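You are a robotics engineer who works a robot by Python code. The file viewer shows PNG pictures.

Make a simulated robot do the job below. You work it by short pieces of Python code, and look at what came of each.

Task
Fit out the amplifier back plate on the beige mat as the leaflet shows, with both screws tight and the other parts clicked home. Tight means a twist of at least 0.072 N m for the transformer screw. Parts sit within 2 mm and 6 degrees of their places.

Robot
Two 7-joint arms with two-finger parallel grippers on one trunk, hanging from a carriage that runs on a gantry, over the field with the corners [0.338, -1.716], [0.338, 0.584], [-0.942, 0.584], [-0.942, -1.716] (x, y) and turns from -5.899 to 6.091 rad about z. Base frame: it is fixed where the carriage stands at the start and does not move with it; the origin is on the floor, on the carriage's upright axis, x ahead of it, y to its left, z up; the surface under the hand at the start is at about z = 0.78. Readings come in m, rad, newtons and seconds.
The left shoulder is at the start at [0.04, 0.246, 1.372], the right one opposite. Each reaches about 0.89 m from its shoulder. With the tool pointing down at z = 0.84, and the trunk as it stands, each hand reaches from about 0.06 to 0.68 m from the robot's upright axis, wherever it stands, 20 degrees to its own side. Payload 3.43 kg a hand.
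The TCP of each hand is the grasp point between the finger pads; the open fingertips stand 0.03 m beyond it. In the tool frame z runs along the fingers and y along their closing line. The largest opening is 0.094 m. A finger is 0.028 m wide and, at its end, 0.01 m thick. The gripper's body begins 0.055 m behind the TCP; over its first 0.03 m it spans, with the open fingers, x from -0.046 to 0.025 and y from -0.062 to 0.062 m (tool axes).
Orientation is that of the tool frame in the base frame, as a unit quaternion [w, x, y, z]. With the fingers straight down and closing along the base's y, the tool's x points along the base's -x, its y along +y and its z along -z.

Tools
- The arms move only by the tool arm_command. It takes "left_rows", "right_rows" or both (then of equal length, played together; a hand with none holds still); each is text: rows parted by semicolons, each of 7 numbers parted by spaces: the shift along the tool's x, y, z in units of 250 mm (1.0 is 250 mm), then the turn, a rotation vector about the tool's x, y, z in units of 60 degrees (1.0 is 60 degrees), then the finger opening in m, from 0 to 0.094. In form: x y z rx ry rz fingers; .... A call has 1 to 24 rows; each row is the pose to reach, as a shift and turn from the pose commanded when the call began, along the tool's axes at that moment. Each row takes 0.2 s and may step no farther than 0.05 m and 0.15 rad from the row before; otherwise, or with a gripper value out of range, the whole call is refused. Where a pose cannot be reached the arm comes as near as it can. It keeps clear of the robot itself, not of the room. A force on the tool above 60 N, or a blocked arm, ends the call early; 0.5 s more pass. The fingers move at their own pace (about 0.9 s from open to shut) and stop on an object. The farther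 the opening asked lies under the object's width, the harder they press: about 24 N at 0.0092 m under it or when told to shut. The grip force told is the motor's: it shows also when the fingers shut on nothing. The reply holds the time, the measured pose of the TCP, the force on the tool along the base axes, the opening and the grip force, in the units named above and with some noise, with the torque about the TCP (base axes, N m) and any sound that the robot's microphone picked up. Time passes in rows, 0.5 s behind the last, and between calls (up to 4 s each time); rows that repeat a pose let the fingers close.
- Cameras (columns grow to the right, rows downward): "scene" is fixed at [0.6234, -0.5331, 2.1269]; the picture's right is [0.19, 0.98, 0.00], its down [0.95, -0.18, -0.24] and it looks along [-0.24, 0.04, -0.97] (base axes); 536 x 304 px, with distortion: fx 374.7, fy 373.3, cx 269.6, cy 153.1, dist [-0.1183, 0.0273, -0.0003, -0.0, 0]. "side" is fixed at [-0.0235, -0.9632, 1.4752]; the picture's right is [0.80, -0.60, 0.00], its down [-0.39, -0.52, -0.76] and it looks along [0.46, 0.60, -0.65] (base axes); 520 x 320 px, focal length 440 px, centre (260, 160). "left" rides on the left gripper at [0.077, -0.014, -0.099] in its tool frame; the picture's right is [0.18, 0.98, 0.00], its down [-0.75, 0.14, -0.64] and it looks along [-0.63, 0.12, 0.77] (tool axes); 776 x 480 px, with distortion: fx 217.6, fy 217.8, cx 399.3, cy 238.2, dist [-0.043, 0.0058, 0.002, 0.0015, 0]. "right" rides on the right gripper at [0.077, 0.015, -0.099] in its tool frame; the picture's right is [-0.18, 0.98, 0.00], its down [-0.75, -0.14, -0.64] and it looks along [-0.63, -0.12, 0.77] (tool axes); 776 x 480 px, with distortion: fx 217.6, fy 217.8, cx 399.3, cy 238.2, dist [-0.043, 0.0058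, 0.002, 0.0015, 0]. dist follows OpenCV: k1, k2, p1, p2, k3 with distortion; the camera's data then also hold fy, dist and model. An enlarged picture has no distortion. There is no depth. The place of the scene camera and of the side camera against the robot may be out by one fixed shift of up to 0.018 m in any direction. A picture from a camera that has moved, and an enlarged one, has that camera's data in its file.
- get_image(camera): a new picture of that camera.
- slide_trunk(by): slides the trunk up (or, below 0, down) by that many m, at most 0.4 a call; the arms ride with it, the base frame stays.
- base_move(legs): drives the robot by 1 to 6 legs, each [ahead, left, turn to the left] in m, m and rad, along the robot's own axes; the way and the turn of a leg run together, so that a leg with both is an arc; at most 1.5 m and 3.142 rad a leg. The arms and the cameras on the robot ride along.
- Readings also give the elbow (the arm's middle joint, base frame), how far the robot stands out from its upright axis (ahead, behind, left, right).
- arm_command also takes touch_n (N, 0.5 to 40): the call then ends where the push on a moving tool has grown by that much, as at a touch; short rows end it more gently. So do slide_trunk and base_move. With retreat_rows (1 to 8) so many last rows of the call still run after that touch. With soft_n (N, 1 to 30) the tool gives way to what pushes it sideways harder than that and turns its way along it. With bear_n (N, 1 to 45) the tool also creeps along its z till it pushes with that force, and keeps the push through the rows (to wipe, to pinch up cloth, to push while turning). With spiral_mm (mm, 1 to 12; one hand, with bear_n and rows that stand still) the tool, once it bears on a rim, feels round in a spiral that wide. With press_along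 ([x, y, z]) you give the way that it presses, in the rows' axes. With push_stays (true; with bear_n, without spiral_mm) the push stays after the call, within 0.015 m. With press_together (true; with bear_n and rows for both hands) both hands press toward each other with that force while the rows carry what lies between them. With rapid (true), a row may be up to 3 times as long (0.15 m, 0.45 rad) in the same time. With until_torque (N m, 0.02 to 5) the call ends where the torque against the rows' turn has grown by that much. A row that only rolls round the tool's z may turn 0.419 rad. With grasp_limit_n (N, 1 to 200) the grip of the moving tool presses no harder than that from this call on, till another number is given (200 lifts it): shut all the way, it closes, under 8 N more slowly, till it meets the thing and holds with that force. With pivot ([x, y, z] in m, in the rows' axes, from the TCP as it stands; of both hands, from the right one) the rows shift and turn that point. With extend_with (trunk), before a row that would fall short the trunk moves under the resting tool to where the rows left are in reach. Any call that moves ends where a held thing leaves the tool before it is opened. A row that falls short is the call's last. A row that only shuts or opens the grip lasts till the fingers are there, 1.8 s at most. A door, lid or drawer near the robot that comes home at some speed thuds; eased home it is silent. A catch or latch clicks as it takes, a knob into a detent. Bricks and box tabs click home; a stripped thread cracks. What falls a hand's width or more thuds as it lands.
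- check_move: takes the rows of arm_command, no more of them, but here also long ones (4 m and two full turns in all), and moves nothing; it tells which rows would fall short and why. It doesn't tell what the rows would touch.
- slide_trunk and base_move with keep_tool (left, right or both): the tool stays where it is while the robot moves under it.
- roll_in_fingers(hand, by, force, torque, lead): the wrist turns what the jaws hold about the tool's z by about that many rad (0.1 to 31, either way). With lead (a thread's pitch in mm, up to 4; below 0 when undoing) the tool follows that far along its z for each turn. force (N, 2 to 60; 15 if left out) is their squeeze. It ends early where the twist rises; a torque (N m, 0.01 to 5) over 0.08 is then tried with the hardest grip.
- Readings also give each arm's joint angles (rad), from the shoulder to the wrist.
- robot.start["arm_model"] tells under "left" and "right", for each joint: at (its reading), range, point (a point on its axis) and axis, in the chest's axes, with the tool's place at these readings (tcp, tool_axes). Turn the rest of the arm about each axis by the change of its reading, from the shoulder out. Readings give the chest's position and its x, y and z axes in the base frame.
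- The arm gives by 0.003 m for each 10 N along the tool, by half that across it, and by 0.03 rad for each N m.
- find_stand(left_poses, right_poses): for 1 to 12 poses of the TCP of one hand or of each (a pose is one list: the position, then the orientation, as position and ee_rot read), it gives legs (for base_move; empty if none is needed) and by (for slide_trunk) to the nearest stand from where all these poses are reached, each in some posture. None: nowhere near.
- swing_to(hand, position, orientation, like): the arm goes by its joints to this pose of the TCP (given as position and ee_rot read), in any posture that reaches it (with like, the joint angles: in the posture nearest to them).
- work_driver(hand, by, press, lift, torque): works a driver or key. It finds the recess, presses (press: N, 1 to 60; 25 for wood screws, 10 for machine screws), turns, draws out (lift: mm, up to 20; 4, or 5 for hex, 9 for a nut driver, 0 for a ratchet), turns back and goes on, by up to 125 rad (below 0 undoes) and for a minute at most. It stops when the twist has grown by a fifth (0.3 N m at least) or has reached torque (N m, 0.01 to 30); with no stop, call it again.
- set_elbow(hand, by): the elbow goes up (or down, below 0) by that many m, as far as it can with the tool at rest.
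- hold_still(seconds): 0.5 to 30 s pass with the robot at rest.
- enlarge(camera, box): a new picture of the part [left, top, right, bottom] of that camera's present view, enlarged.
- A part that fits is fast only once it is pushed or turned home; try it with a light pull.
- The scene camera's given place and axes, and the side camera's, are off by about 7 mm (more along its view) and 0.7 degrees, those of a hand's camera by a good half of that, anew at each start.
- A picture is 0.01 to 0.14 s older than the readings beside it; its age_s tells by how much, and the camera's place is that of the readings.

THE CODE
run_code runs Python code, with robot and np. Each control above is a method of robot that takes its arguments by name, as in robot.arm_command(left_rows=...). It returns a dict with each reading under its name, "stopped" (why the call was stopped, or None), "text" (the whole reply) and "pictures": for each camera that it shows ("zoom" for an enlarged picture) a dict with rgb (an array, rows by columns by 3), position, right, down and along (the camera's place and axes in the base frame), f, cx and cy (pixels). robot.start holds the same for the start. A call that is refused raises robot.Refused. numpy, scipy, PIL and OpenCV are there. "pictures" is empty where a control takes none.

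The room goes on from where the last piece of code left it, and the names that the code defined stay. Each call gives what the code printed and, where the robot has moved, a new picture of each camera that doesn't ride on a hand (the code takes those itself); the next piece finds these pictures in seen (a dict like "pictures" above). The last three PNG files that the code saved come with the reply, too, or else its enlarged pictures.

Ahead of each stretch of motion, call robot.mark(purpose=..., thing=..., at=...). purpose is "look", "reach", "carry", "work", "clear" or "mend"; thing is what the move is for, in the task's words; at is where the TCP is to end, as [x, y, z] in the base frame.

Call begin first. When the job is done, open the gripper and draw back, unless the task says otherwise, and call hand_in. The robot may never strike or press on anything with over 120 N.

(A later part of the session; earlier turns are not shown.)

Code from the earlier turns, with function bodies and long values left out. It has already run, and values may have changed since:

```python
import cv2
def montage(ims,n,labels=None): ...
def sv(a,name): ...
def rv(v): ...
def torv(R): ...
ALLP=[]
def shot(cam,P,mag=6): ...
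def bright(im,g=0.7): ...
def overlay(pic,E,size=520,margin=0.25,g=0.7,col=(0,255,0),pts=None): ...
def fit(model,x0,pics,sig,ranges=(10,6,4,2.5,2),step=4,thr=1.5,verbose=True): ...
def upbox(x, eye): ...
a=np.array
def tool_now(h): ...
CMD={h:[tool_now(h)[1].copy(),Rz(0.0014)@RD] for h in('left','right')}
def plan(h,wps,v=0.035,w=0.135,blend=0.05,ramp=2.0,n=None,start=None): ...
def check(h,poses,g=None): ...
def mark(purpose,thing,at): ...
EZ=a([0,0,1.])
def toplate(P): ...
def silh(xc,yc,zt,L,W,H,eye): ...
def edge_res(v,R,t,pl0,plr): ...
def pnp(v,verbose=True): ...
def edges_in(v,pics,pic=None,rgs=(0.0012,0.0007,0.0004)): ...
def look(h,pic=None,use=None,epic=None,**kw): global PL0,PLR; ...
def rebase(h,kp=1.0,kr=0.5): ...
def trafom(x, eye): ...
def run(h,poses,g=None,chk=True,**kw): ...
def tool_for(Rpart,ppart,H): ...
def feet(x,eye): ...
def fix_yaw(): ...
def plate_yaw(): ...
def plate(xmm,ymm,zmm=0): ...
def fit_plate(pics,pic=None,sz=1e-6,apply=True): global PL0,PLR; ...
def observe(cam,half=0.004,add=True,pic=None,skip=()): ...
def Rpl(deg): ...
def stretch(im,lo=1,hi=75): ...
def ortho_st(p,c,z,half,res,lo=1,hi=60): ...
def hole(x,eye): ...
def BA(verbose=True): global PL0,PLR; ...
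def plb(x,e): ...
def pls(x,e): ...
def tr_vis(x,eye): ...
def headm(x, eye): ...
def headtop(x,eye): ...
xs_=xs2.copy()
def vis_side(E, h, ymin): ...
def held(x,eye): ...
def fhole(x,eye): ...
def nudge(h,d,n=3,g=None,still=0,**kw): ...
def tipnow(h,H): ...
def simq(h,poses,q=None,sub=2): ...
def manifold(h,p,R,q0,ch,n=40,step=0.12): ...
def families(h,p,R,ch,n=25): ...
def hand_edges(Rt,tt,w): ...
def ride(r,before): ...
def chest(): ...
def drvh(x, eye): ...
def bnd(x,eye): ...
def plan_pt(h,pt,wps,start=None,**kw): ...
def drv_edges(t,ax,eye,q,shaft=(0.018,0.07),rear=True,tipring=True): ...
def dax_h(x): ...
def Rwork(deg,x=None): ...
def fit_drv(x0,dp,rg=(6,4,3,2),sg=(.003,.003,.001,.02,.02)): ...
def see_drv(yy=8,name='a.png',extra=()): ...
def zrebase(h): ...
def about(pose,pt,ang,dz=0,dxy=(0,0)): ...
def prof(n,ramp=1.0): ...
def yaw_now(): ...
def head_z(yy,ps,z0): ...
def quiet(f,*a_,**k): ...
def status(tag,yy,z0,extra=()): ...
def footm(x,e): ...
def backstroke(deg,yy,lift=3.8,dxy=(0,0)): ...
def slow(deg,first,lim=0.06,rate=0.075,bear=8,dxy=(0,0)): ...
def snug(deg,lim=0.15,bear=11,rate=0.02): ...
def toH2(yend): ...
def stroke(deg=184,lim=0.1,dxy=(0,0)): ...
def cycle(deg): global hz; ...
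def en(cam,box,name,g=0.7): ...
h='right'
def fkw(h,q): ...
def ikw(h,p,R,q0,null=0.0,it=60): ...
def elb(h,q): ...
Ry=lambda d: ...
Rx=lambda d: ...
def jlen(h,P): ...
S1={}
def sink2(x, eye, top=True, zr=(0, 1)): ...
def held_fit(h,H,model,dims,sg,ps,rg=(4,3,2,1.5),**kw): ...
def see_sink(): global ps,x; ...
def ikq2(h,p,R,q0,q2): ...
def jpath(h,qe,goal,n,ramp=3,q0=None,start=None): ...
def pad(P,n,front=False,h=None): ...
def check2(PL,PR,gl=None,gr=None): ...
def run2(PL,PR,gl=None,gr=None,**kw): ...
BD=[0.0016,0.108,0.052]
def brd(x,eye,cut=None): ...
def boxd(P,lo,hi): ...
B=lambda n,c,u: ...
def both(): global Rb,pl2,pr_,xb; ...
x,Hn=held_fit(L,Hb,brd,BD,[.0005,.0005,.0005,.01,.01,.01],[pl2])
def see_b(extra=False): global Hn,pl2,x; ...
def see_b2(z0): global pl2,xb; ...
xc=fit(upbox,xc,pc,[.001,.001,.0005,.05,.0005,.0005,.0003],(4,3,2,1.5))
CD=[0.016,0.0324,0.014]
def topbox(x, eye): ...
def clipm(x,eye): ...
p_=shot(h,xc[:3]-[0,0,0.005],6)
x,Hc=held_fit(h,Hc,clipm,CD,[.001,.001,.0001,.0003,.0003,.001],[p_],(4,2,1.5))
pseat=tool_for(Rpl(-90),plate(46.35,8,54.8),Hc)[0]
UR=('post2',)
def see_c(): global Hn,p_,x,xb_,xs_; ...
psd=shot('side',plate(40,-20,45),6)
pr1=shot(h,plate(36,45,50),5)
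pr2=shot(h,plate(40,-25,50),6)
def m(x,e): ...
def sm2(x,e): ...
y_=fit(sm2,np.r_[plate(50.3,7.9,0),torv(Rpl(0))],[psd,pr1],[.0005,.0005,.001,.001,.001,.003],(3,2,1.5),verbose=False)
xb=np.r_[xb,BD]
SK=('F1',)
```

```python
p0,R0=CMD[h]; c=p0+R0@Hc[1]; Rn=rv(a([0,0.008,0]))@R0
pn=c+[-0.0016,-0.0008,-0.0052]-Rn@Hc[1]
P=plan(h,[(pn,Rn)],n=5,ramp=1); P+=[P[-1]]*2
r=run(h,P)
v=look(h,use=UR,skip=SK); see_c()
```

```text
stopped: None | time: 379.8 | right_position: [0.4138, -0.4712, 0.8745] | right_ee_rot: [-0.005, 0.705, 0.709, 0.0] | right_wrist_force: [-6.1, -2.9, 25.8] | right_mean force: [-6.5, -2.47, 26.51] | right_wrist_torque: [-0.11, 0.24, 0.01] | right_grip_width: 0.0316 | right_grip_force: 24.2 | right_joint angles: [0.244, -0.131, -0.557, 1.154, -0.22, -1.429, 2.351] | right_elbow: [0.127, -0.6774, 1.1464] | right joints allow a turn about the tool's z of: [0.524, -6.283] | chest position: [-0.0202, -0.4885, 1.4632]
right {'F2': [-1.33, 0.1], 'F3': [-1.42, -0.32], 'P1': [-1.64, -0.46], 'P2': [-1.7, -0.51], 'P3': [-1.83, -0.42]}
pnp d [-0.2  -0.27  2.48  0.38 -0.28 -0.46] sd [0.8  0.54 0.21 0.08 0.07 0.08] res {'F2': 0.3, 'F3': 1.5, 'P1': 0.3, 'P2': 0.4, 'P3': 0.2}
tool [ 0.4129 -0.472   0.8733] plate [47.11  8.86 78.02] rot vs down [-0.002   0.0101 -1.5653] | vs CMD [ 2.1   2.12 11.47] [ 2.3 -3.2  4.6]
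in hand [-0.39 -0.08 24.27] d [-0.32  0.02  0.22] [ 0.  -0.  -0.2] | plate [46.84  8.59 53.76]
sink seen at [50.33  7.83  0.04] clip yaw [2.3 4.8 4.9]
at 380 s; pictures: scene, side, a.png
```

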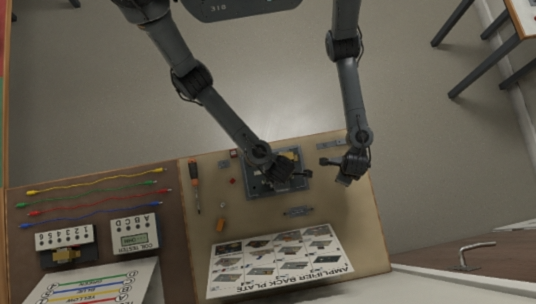

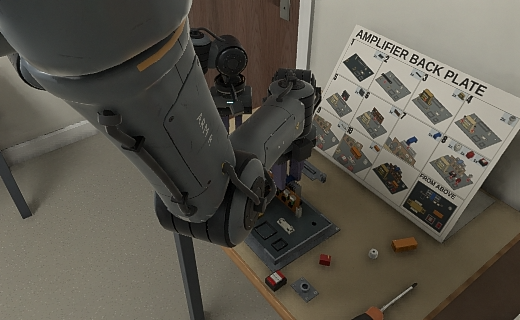

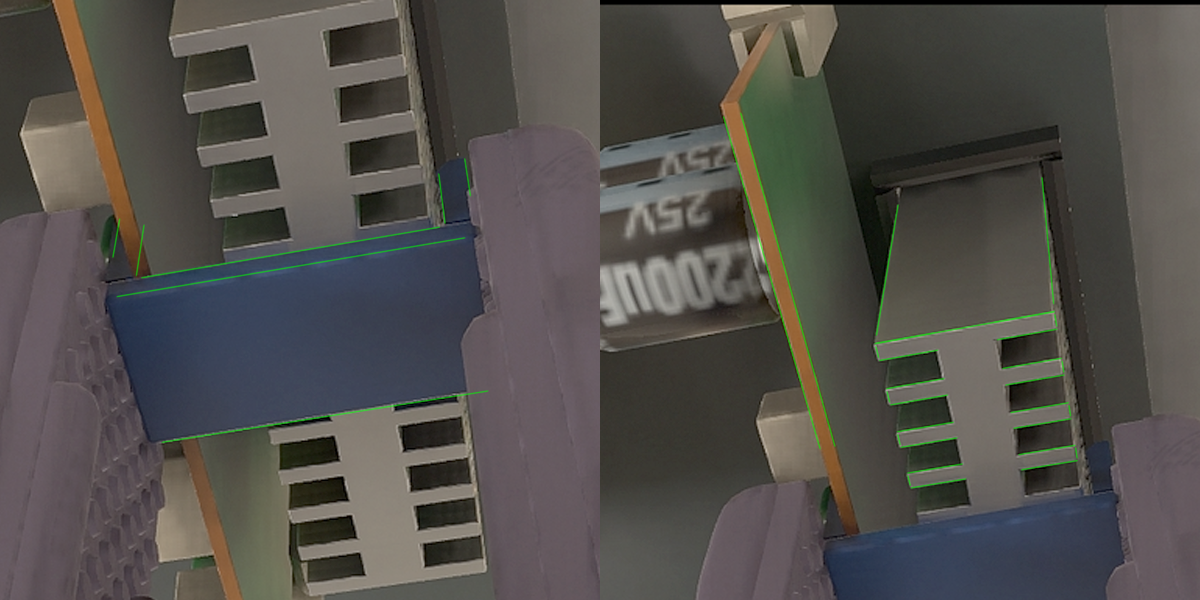

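```python
ims=[overlay(S1['clip',c],[],620,0.08,0.6,pts=[q for e in upbox(xc,S1['clip',c].t) if e is not None for q in e]) for c in('side','right','right2')]
cand=[p for p in ALLP if p.cam=='right' and np.linalg.norm(p.t-a([0.339,-0.676,0.916]))<0.006]
print(len(cand))
ims.append(overlay(cand[-1],[],620,0.08,0.6,pts=[q for e in upbox(xc,cand[-1].t) if e is not None for q in e]))
sv(montage(ims,2),'a.png')
z1=robot.enlarge(camera='side',box=[406,135,430,150])['pictures']['zoom']['rgb']; z2=robot.enlarge(camera='side',box=[426,128,450,143])['pictures']['zoom']['rgb']
sv(montage([cv2.resize(bright(z,0.55),None,fx=1.4,fy=1.4,interpolation=cv2.INTER_CUBIC) for z in(z1,z2)],2),'b.png')
```

```text
1
at 380 s; pictures: a.png, b.png
```

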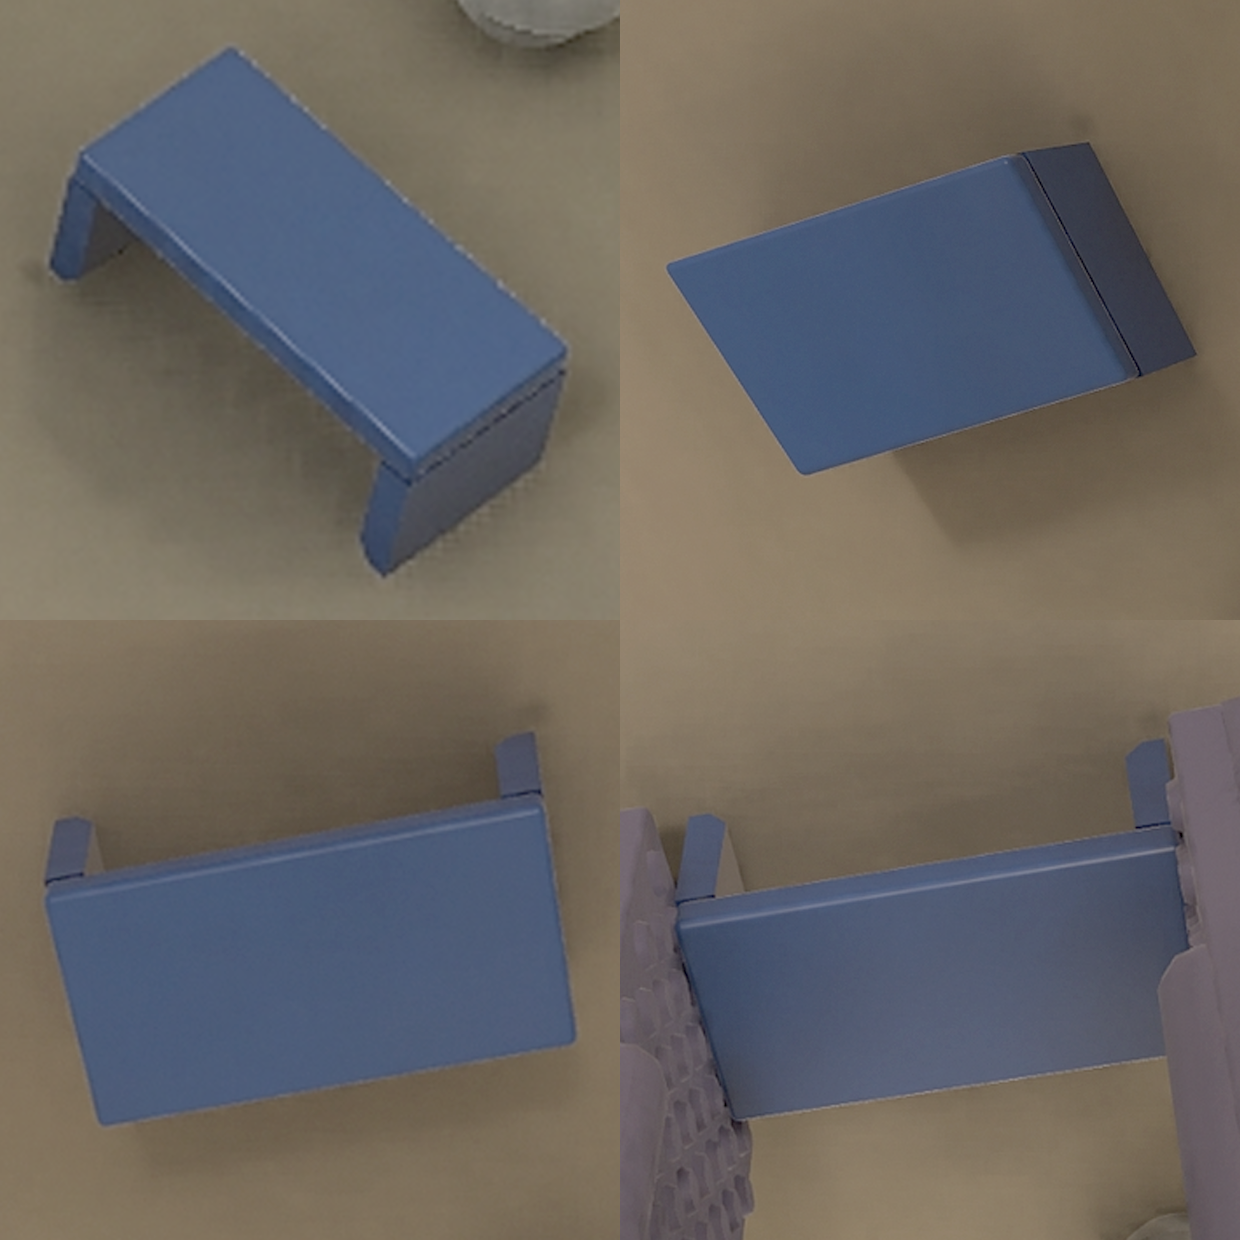

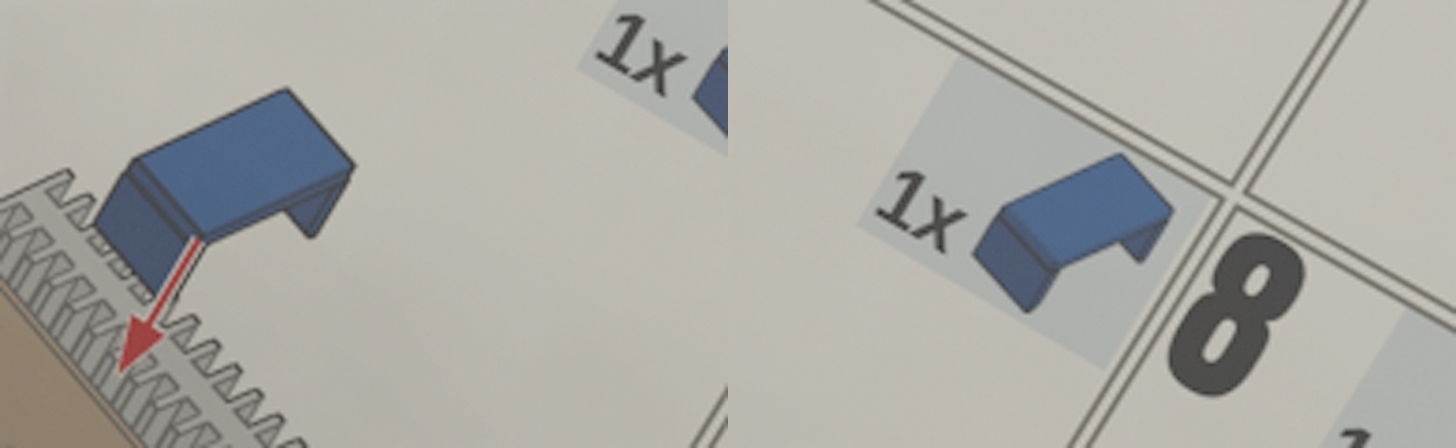

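```python
mark('work','blue clip: light pull',pseat)
p0,R0=CMD[h]; c=p0+R0@Hc[1]; Rn=rv(a([0,-0.008,0]))@R0
pn=c+[0.0012,0.0006,0.0092]-Rn@Hc[1]
P=plan(h,[(pn,Rn)],n=4,ramp=1); P+=[P[-1]]*2
r=run(h,P)
v=look(h,use=UR,skip=SK); see_c()
```

```text
stopped: None | time: 381.1 | right_position: [0.4135, -0.4714, 0.8747] | right_ee_rot: [-0.004, 0.706, 0.708, 0.001] | right_wrist_force: [-0.1, 0.4, 3.1] | right_mean force: [0.09, 0.67, 3.88] | right_wrist_torque: [-0.02, -0.04, 0.04] | right_grip_width: 0.0316 | right_grip_force: 24.1 | right_joint angles: [0.241, -0.127, -0.559, 1.162, -0.215, -1.428, 2.349] | right_elbow: [0.1252, -0.6788, 1.1451] | right joints allow a turn about the tool's z of: [0.698, -6.283] | chest position: [-0.0203, -0.4883, 1.4631]
right {'F2': [-0.92, 0.19], 'F3': [-1.49, 0.26], 'P1': [-1.8, 0.34], 'P2': [-1.89, 0.36], 'P3': [-1.89, 0.57]}
pnp d [-0.25  0.26 -0.25  0.27 -0.57 -0.21] sd [0.8  0.53 0.2  0.08 0.08 0.08] res {'F2': 0.2, 'F3': 1.2, 'P1': 0.2, 'P2': 0.2, 'P3': 0.2}
tool [ 0.4126 -0.4722  0.8735] plate [46.8   8.61 78.21] rot vs down [ 0.0034  0.0076 -1.5671] | vs CMD [0.79 1.27 2.46] [ 4.1 -0.2  2.8]
in hand [-0.31 -0.46 24.09] d [-0.24 -0.36  0.04] [ 0. -0. -0.] | plate [46.28  8.47 54.12]
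sink seen at [50.22  7.8   0.05] clip yaw [ 4.1 -0.2  2.8]
at 381 s; pictures: scene, side, a.png
```

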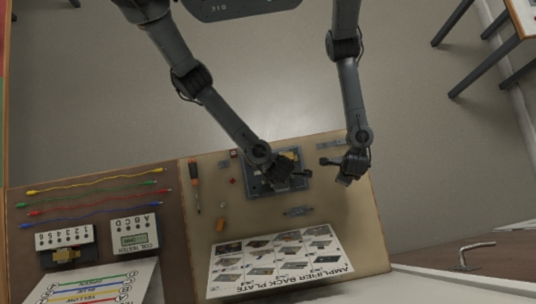

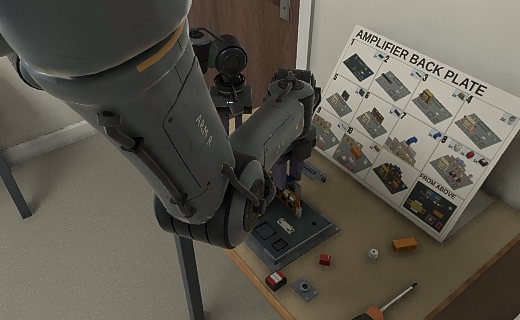

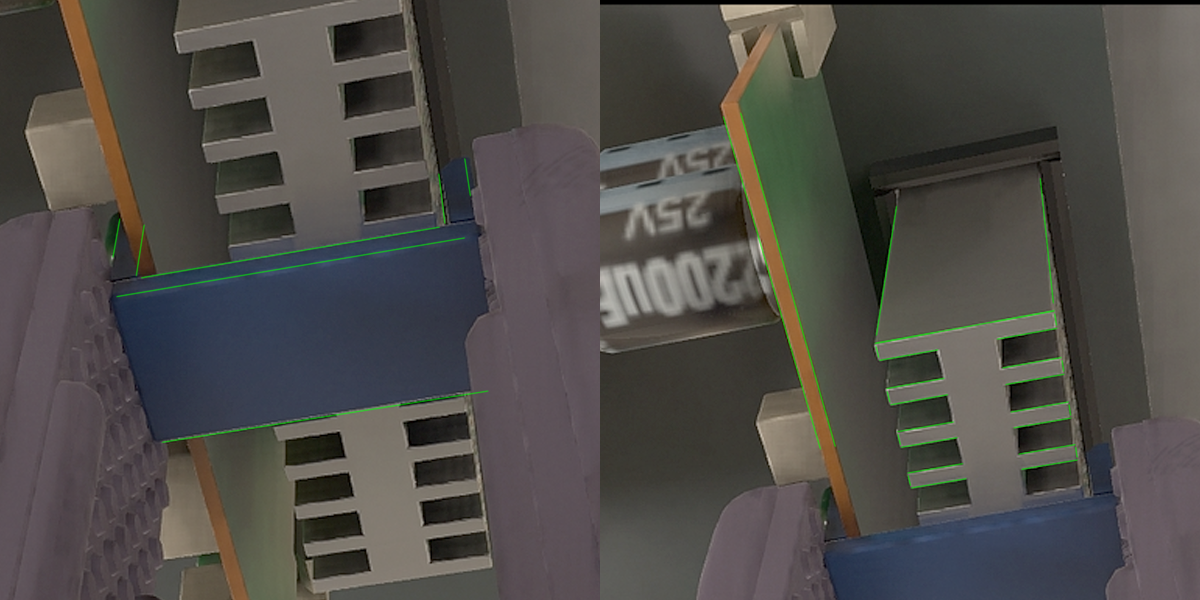

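```python
r=nudge(h,[0,0,2.3],n=3,still=2)
v=look(h,use=UR,skip=SK); see_c()
```

```text
stopped: None | time: 382.2 | right_position: [0.4112, -0.4743, 0.8738] | right_ee_rot: [-0.005, 0.706, 0.708, 0.001] | right_wrist_force: [0.0, 0.2, 0.0] | right_mean force: [0.85, 0.42, 0.15] | right_wrist_torque: [0.0, -0.06, 0.01] | right_grip_width: 0.0316 | right_grip_force: 23.5 | right_joint angles: [0.237, -0.126, -0.559, 1.168, -0.215, -1.433, 2.349] | right_elbow: [0.1224, -0.6763, 1.1465] | right joints allow a turn about the tool's z of: [0.698, -6.283] | chest position: [-0.0204, -0.4883, 1.4631]
right {'F2': [-0.93, 0.53], 'F3': [-1.2, 0.33], 'P1': [-1.43, 0.28], 'P2': [-1.47, 0.24], 'P3': [-1.53, 0.36]}
pnp d [0.29 0.13 1.26 0.85 0.36 0.22] sd [0.8  0.54 0.2  0.08 0.08 0.08] res {'F2': 0.3, 'F3': 1.2, 'P1': 0.1, 'P2': 0.3, 'P3': 0.1}
tool [ 0.4115 -0.4731  0.8739] plate [45.78  7.7  78.58] rot vs down [ 0.0011  0.0075 -1.5677] | vs CMD [-0.24  0.36  0.53] [2.6 1.2 2.2]
in hand [-0.37 -0.12 24.47] d [-0.3  -0.01  0.42] [ 0.   0.  -0.2] | plate [45.56  7.47 54.11]
sink seen at [50.24  7.84  0.09] clip yaw [2.7 1.2 2.4]
at 382 s; pictures: scene, side, a.png
```

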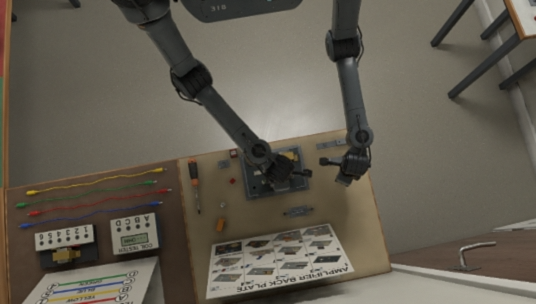

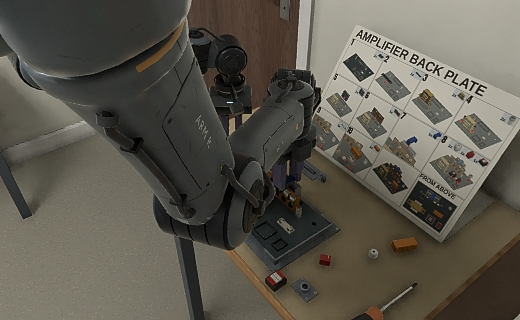

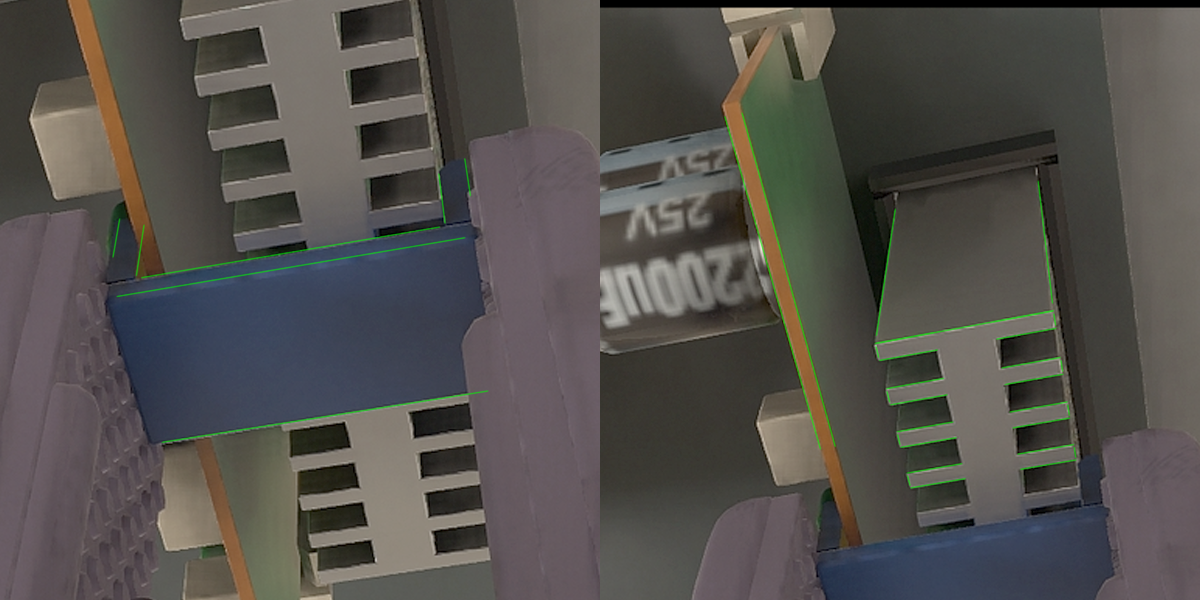

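```python
Hc=(Hc[0],a([0.0001,-0.0001,0.0239]))
p0,R0=CMD[h]
pt,Rt_=tool_for(Rpl(90),plate(46.1,7.8,72.5),Hc); pm,Rm=tool_for(Rpl(0),plate(46.1,7.8,78),Hc)
up_=[(p0+[0,0,z],R0) for z in(0.006,0.016,0.022)]
for nn in(10,14,19):
    S=prof(nn,1.5); P=up_+[(up_[-1][0],rv(EZ*np.pi*s)@R0) for s in S]
    try: print(nn,check(h,P+[(pt,Rt_),(pt-[0,0,0.025],Rt_)]))
    except Exception as e: print(e)
for (p,R),(q,e,el) in zip(P,simq(h,P)): print(np.round(q,2),round(e,4),np.round(el,3))
```

```text
10 every row is in reach
14 every row is in reach
19 every row is in reach
[ 0.24 -0.12 -0.56  1.18 -0.21 -1.45  2.35] 0.0 [ 0.123 -0.677  1.144]
[ 0.23 -0.12 -0.55  1.22 -0.22 -1.48  2.35] 0.0 [ 0.121 -0.677  1.144]
[ 0.22 -0.12 -0.55  1.24 -0.22 -1.5   2.35] 0.0 [ 0.119 -0.677  1.143]
[ 0.23 -0.12 -0.55  1.24 -0.25 -1.5   2.32] 0.0 [ 0.12  -0.677  1.143]
[ 0.24 -0.12 -0.54  1.23 -0.33 -1.49  2.23] 0.0 [ 0.123 -0.679  1.144]
[ 0.25 -0.11 -0.53  1.22 -0.42 -1.49  2.13] 0.0 [ 0.127 -0.681  1.145]
[ 0.26 -0.11 -0.53  1.21 -0.51 -1.48  2.03] 0.0 [ 0.132 -0.682  1.146]
[ 0.28 -0.1  -0.53  1.19 -0.59 -1.47  1.93] 0.0 [ 0.137 -0.684  1.148]
[ 0.3  -0.1  -0.53  1.18 -0.68 -1.46  1.84] 0.0 [ 0.143 -0.685  1.15 ]
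[ 0.32 -0.09 -0.54  1.16 -0.76 -1.45  1.74] 0.0 [ 0.15  -0.687  1.153]
[ 0.34 -0.09 -0.55  1.14 -0.84 -1.43  1.65] 0.0 [ 0.157 -0.689  1.155]
[ 0.37 -0.08 -0.57  1.11 -0.91 -1.41  1.56] 0.0 [ 0.164 -0.691  1.159]
[ 0.4  -0.07 -0.6   1.09 -0.98 -1.38  1.46] 0.0 [ 0.173 -0.693  1.162]
[ 0.43 -0.06 -0.63  1.07 -1.05 -1.34  1.37] 0.0 [ 0.182 -0.695  1.167]
[ 0.46 -0.05 -0.67  1.05 -1.1  -1.3   1.27] 0.0 [ 0.191 -0.698  1.172]
[ 0.49 -0.04 -0.72  1.03 -1.15 -1.25  1.17] 0.0 [ 0.2   -0.701  1.177]
[ 0.53 -0.03 -0.78  1.01 -1.18 -1.2   1.06] 0.0 [ 0.208 -0.704  1.182]
[ 0.56 -0.02 -0.83  1.   -1.21 -1.15  0.94] 0.0 [ 0.216 -0.706  1.187]
[ 0.59 -0.01 -0.89  1.   -1.22 -1.1   0.81] 0.0 [ 0.224 -0.708  1.192]
[ 0.62  0.   -0.94  0.99 -1.24 -1.05  0.68] 0.0 [ 0.23  -0.71   1.198]
[ 0.64  0.01 -0.99  0.99 -1.24 -1.01  0.56] 0.0 [ 0.236 -0.712  1.202]
[ 0.65  0.01 -1.01  0.99 -1.24 -1.    0.51] 0.0 [ 0.238 -0.713  1.204]
at 382 s; pictures: scene, side
```

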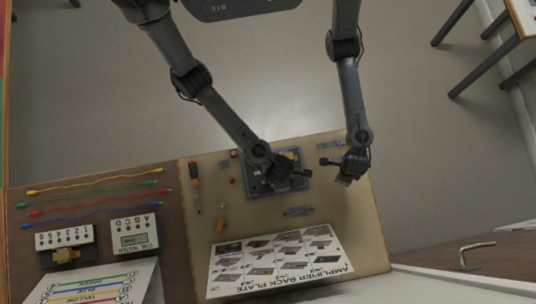

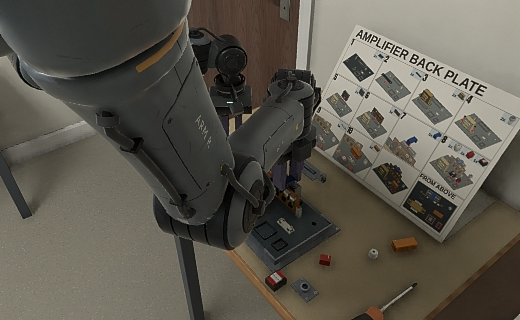

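```python
mark('mend','blue clip: lift clear, turn round, press again',pseat)
up_=[(p0+[0,0,z],R0) for z in(0.006,0.018,0.026)]
P=up_+[(up_[-1][0],R0@rv(-EZ*np.pi*0.9999*s)) for s in prof(13,2)]
r=run(h,P)
UR2=('fh','gh','tsock','ssock')
v=look(h,use=UR2,skip=SK,epic='b.png')
def see_c2():
    global x,Hn,p_,xs_
    Rt,tt=tool_now(h); p_=shot(h,tt+Rt@[0.005,0,0.03],5)
    x,Hn=held_fit(h,Hc,clipm,CD,[.001,.001,.00003,.0003,.0003,.001],[p_],(4,2,1.5),verbose=False)
    sg=-np.sign(Rt[1,0])*-1
    p2=shot(h,plate(46,8+24*sg,52),4)
    def sm(x,e):
        f=lambda a_,b_,c_: a(x[:3])+rv(x[3:6])@a([a_,b_*sg,c_])/1000; E=[(f(-9,30,52),f(9,30,52))]+[(f(s*9,30,50),f(s*9,30,10)) for s in(-1,1)]
        for i in range(9,13):
            y=(i-6)*58.2/12
            for s in(-1,1): E+=[(f(s*9,y-.6,52),f(s*9,y+.6,52))]+[(f(s*9,y+s2*.9,52),f(s*3,y+s2*.9,52)) for s2 in(-1,1)]
        return E+[(f(-16.5+s*.8,20,52.2),f(-16.5+s*.8,53,52.2)) for s in(-1,1)]
    xs_=fit(sm,np.r_[plate(50.3,7.9,0.05),torv(Rpl(0))],[p2],[.0005,.0005,.0001,.001,.001,.003],(4,2,1.5),verbose=False)
    print('sink seen at',np.round(toplate(xs_[:3]),2),'clip off',np.round(toplate(x[:3])-toplate(xs_[:3])-[-4.15,0,54.5],2),'clip rot',np.round(torv(rv(x[3:6])@Rpl(-90*sg).T)*1000,1))
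    sv(montage([overlay(p_,clipm(x,p_.t),600,0.3),overlay(p2,sm(xs_,0),600,0.3)],2),'a.png')
see_c2()
```

```text
stopped: None | time: 385.8 | right_position: [0.4114, -0.4735, 0.9013] | right_ee_rot: [0.0, -0.707, 0.707, 0.001] | right_wrist_force: [0.3, 0.1, 0.2] | right_wrist_torque: [0.0, 0.02, 0.02] | right_grip_width: 0.0316 | right_grip_force: 24.1 | right_joint angles: [0.641, 0.007, -0.97, 0.995, -1.267, -1.021, 0.51] | right_elbow: [0.2349, -0.7107, 1.1978] | right joints allow a turn about the tool's z of: [4.189, -4.538] | chest position: [-0.0205, -0.4883, 1.4636]
right {'F3': [-1.49, -0.73], 'F4': [-1.7, 0.1], 'P1': [-1.75, -0.76], 'P2': [-1.91, -0.85], 'P3': [-1.81, -0.54]}
pnp d [-1.6   0.17  0.02  1.24  0.88 -0.23] sd [0.69 0.68 0.24 0.08 0.08 0.07] res {'F3': 2.0, 'F4': 5.4, 'P1': 1.3, 'P2': 1.2, 'P3': 1.6}
tool [ 0.4123 -0.4722  0.9001] plate [ 46.55   8.65 104.81] rot vs down [0.0022 0.0035 1.5688] | vs CMD [0.53 1.31 0.76] [-3.7  0.7 -2.5]
in hand [-0.07 -0.14 23.91] d [-0.17 -0.04  0.01] [ 0.  0. -0.] | plate [46.6   8.71 80.9 ]
sink seen at [50.55  8.1   0.11] clip off [ 0.21  0.6  26.29] clip rot [ 2.   6.5 -2.9]
at 386 s; pictures: scene, side, b.png, a.png
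```

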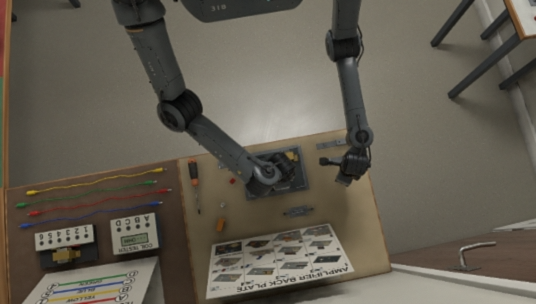

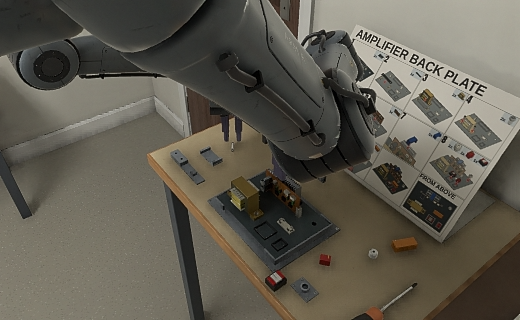

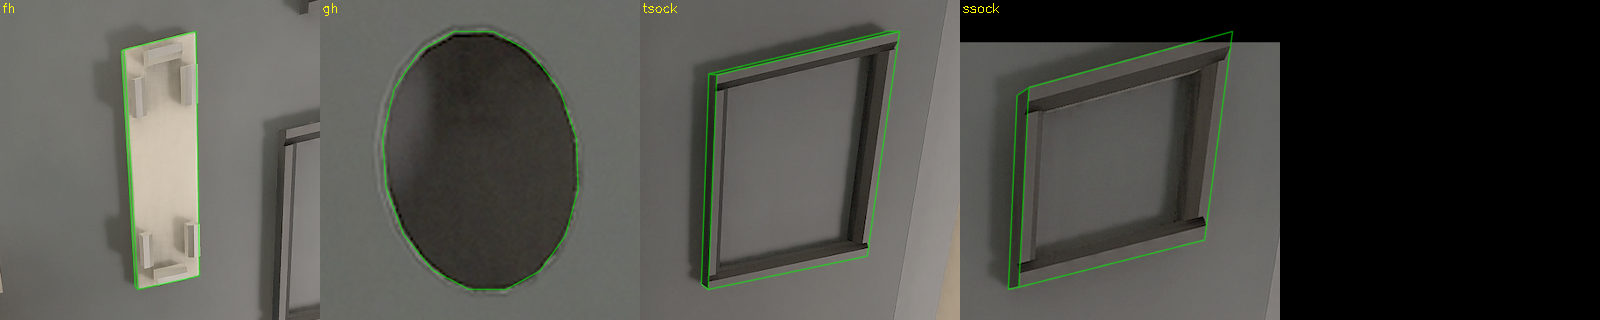

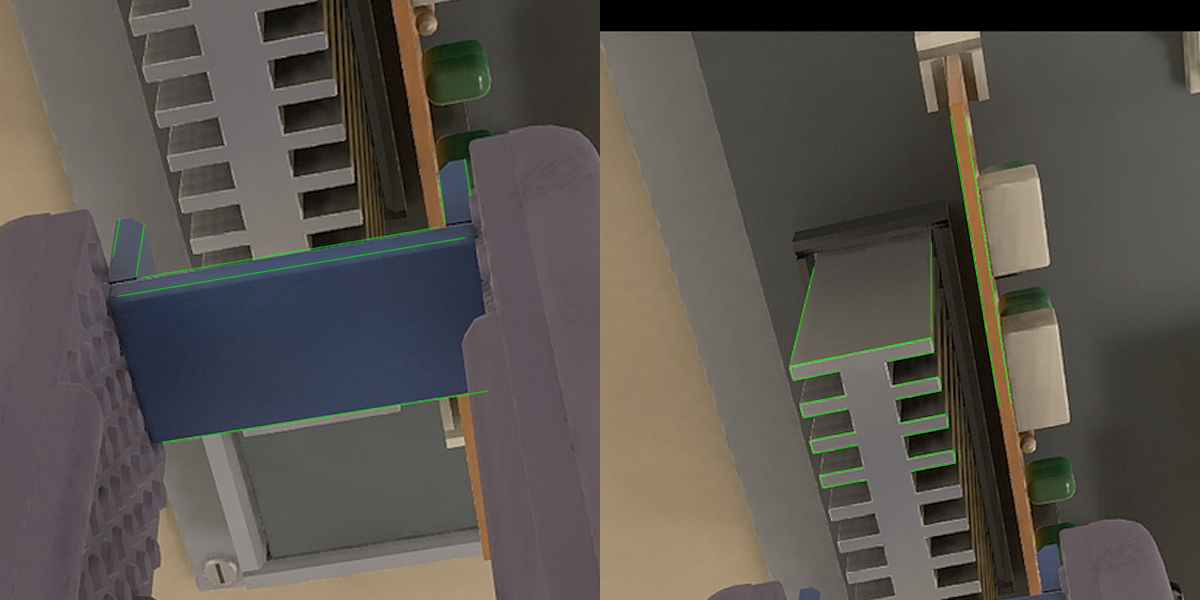

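```python
def corr(h,H,dmm,drot=(0,0,0),n=4,still=0,**kw):
    p0,R0=CMD[h]; c=p0+R0@H[1]; Rn=rv(a(drot)/1000)@R0; P=plan(h,[(c+a(dmm)/1000-Rn@H[1],Rn)],n=n,ramp=1.2); return run(h,P+[P[-1]]*still,**kw)
r=corr(h,Hc,[-0.1,-0.3,-13.3],(-1,-3.5,1.5),n=5,touch_n=4)
v=look(h,use=UR2,skip=SK); see_c2()
```

```text
stopped: None | time: 387.3 | right_position: [0.4105, -0.4732, 0.8866] | right_ee_rot: [0.0, -0.705, 0.709, 0.001] | right_wrist_force: [0.0, -0.2, 0.5] | right_wrist_torque: [0.02, -0.02, -0.01] | right_grip_width: 0.0316 | right_grip_force: 23.1 | right_joint angles: [0.637, 0.007, -0.997, 0.965, -1.203, -0.998, 0.463] | right_elbow: [0.2355, -0.7107, 1.2025] | right joints allow a turn about the tool's z of: [3.84, -4.538] | chest position: [-0.0205, -0.4884, 1.4636]
right {'F3': [-0.66, 0.18], 'P1': [-0.84, 0.04], 'P2': [-0.81, 0.04], 'P3': [-0.82, 0.1]}
pnp d [-0.81  0.52  0.66  0.92  0.34 -0.06] sd [0.7  0.66 0.22 0.07 0.07 0.06] res {'F3': 2.6, 'P1': 0.6, 'P2': 0.6, 'P3': 0.9}
tool [ 0.4112 -0.4726  0.8866] plate [45.5   8.27 91.26] rot vs down [0.0034 0.0025 1.5665] | vs CMD [-0.34  1.2   0.51] [-1.3  4.4 -6.4]
in hand [-0.05 -0.24 23.9 ] d [-0.15 -0.14  0.  ] [-0.   0.   0.1] | plate [45.65  8.33 67.35]
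sink seen at [50.51  8.07  0.1 ] clip off [-0.71  0.26 12.75] clip rot [ 3.4  6.7 -5.3]
at 387 s; pictures: scene, side, a.png
```

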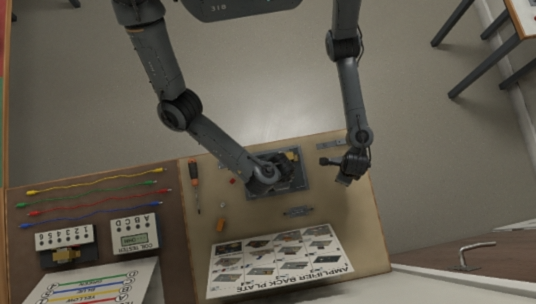

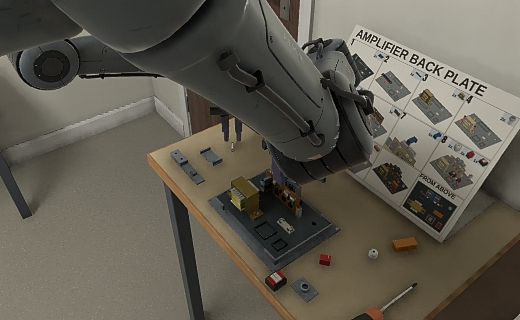

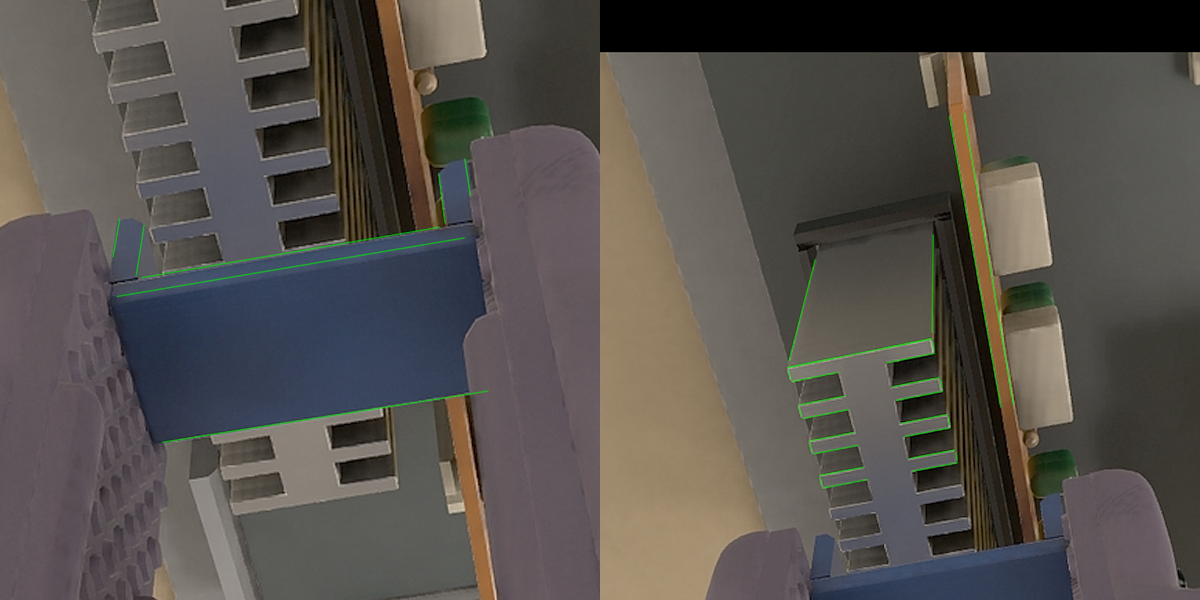

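```python
p0,R0=CMD[h]; c=p0+R0@Hc[1]; Rn=rv(a([-1.5,-3,2.5])/1000)@R0
P=plan(h,[(c+a([0.55,-0.15,-1.5])/1000-Rn@Hc[1],Rn,0.001),(c+a([0.55,-0.15,-9.5])/1000-Rn@Hc[1],Rn)],n=5,ramp=1.5)
r=run(h,P,touch_n=4)
v=look(h,use=UR2,skip=SK); see_c2()
```

```text
stopped: None | time: 388.7 | right_position: [0.4115, -0.4728, 0.878] | right_ee_rot: [-0.002, 0.708, -0.706, 0.002] | right_wrist_force: [-0.3, 0.3, 0.4] | right_wrist_torque: [-0.02, 0.03, 0.0] | right_grip_width: 0.0316 | right_grip_force: 23.4 | right_joint angles: [0.639, 0.005, -1.025, 0.942, -1.148, -0.981, 0.421] | right_elbow: [0.2342, -0.7117, 1.2037] | right joints allow a turn about the tool's z of: [3.491, -4.538] | chest position: [-0.0205, -0.4884, 1.4636]
right {'F3': [-0.31, 0.5], 'P1': [-0.63, 0.4], 'P2': [-0.69, 0.52], 'P3': [-0.75, 0.64]}
pnp d [-2.53  0.93 -0.09  0.62 -0.18  0.05] sd [0.87 0.72 0.22 0.07 0.08 0.06] res {'F3': 1.8, 'P1': 0.8, 'P2': 0.4, 'P3': 0.6}
tool [ 0.4123 -0.4725  0.8773] plate [46.56  8.39 81.96] rot vs down [-0.0062 -0.0017  1.5748] | vs CMD [0.25 1.43 0.71] [-3.2 -1.4 -0.6]
in hand [-0.08 -0.17 23.9 ] d [-0.18 -0.07 -0.  ] [-0.  -0.   0.4] | plate [46.85  8.39 58.06]
sink seen at [50.5   8.08  0.1 ] clip off [0.5  0.32 3.46] clip rot [ 0.  -2.1  2.7]
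at 389 s; pictures: scene, side, a.png
```

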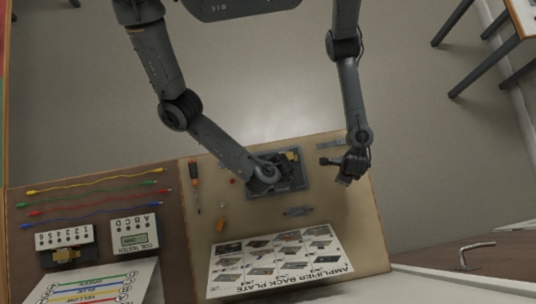

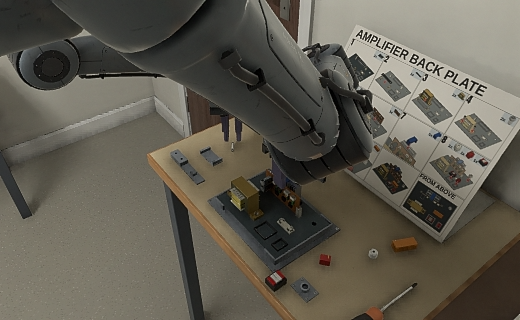

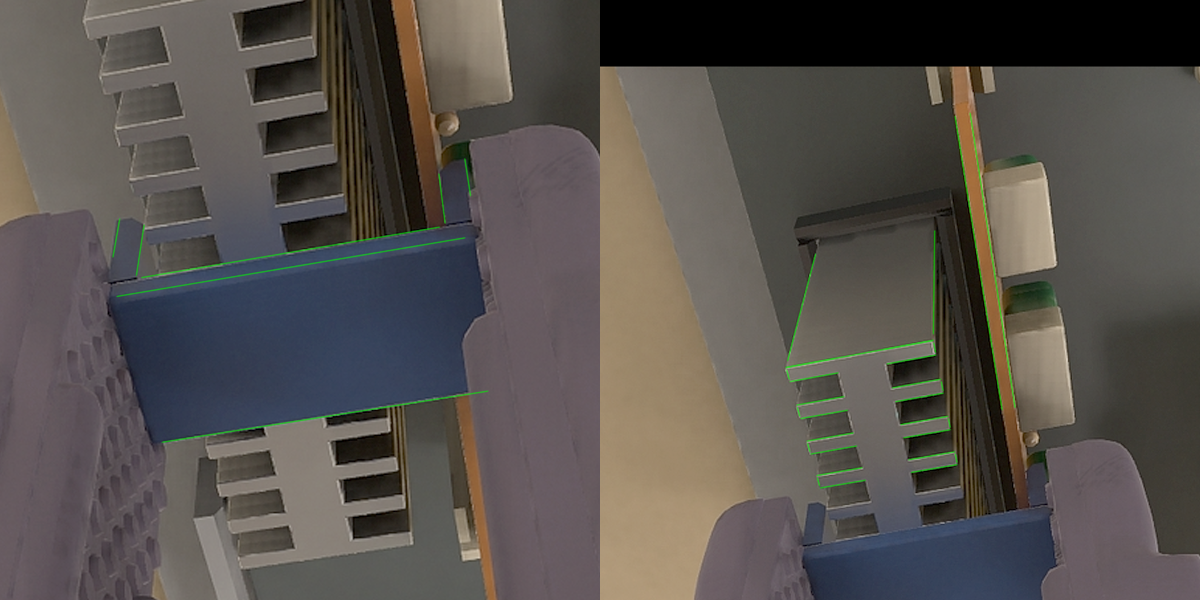

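```python
p0,R0=CMD[h]
P=[(p0+a([-0.3,-0.2,0])/1000*min(1,i/2)+a([0,0,-0.00075*i]),R0) for i in range(1,6)]; P+=[P[-1]]*1
r=run(h,P)
v=look(h,use=UR2,skip=SK); see_c2()
```

```text
stopped: None | time: 390.0 | right_position: [0.4128, -0.4728, 0.8737] | right_ee_rot: [-0.002, 0.709, -0.705, 0.002] | right_wrist_force: [-0.4, 0.0, 3.8] | right_wrist_torque: [0.0, 0.06, -0.03] | right_grip_width: 0.0316 | right_grip_force: 24.1 | right_joint angles: [0.639, 0.002, -1.031, 0.929, -1.131, -0.974, 0.407] | right_elbow: [0.2353, -0.7087, 1.2001] | right joints allow a turn about the tool's z of: [3.491, -4.538] | chest position: [-0.0205, -0.4884, 1.4637]
right {'F3': [-0.64, 0.31], 'P1': [-0.66, 0.24], 'P2': [-0.61, 0.21], 'P3': [-0.71, 0.16]}
pnp d [-1.72  1.21  0.74  0.3   0.38  0.07] sd [0.79 0.72 0.24 0.07 0.07 0.06] res {'F3': 1.9, 'P1': 0.7, 'P2': 0.6, 'P3': 0.8}
tool [ 0.4123 -0.4721  0.8739] plate [46.58  8.71 78.59] rot vs down [-0.0049 -0.0021  1.5756] | vs CMD [0.57 1.95 1.09] [-2.1 -0.9  0.2]
in hand [-0.12 -0.15 23.9 ] d [-0.22 -0.05 -0.  ] [ 0.  -0.  -0.1] | plate [46.84  8.79 54.69]
sink seen at [50.48  8.04  0.12] clip off [0.5  0.74 0.07] clip rot [ 1.1 -1.6  4. ]
at 390 s; pictures: scene, side, a.png
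```

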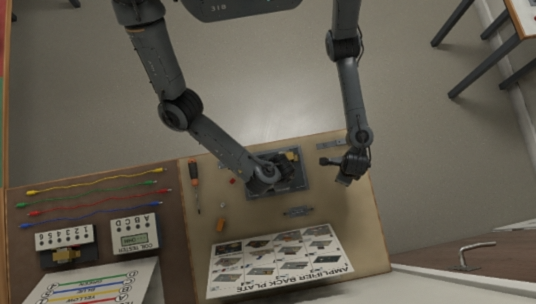

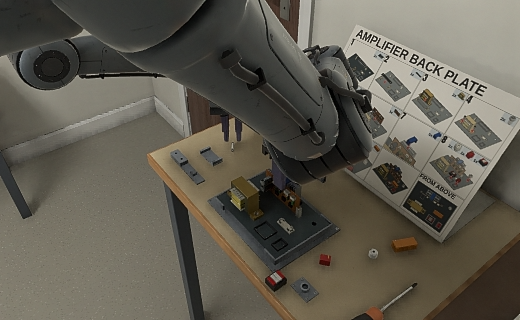

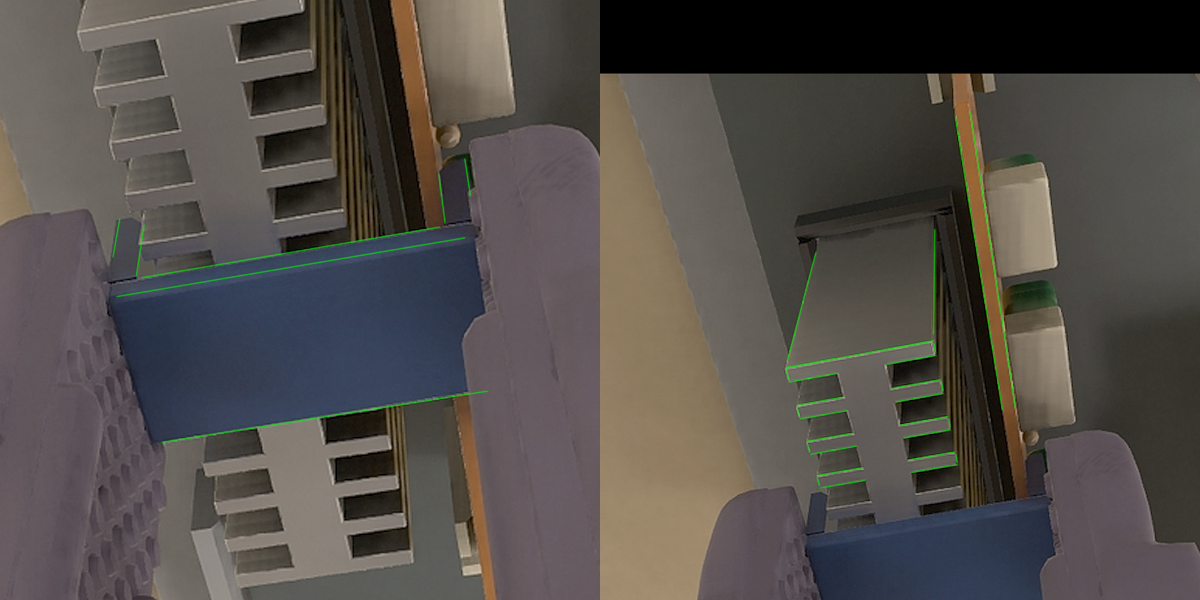

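```python
sides=[(i,p) for i,p in enumerate(ALLP) if p.cam=='side']
tgt=plate(34,0,35)
c_=[(i,p) for i,p in sides if np.linalg.norm(p.proj(tgt[None])[0]-a(p.rgb.shape[1::-1])/2)<3]
print([i for i,p in c_])
ims=[]
for i,p in c_[-2:]:
    # rectify onto the board's component face
    ys=np.arange(66,-52,-0.1); zs=np.arange(60,-4,-0.1); Y,Z=np.meshgrid(ys,zs)
    P0=plate(33.0,0,0); Pp=P0+Y.reshape(-1,1)/1000*Rpl(0)[:,1]+Z.reshape(-1,1)/1000*EZ
    uv=p.proj(Pp).reshape(Y.shape+(2,)).astype(np.float32); im=bright(cv2.remap(p.rgb,uv[...,0],uv[...,1],cv2.INTER_CUBIC),0.7).copy()
    for z in(52,0): im[int(round((60-z)*10)),::4]=(0,255,0)
    ims.append(im)
sv(montage(ims,1),'a.png')
```

```text
[408, 414]
at 390 s; pictures: a.png
```

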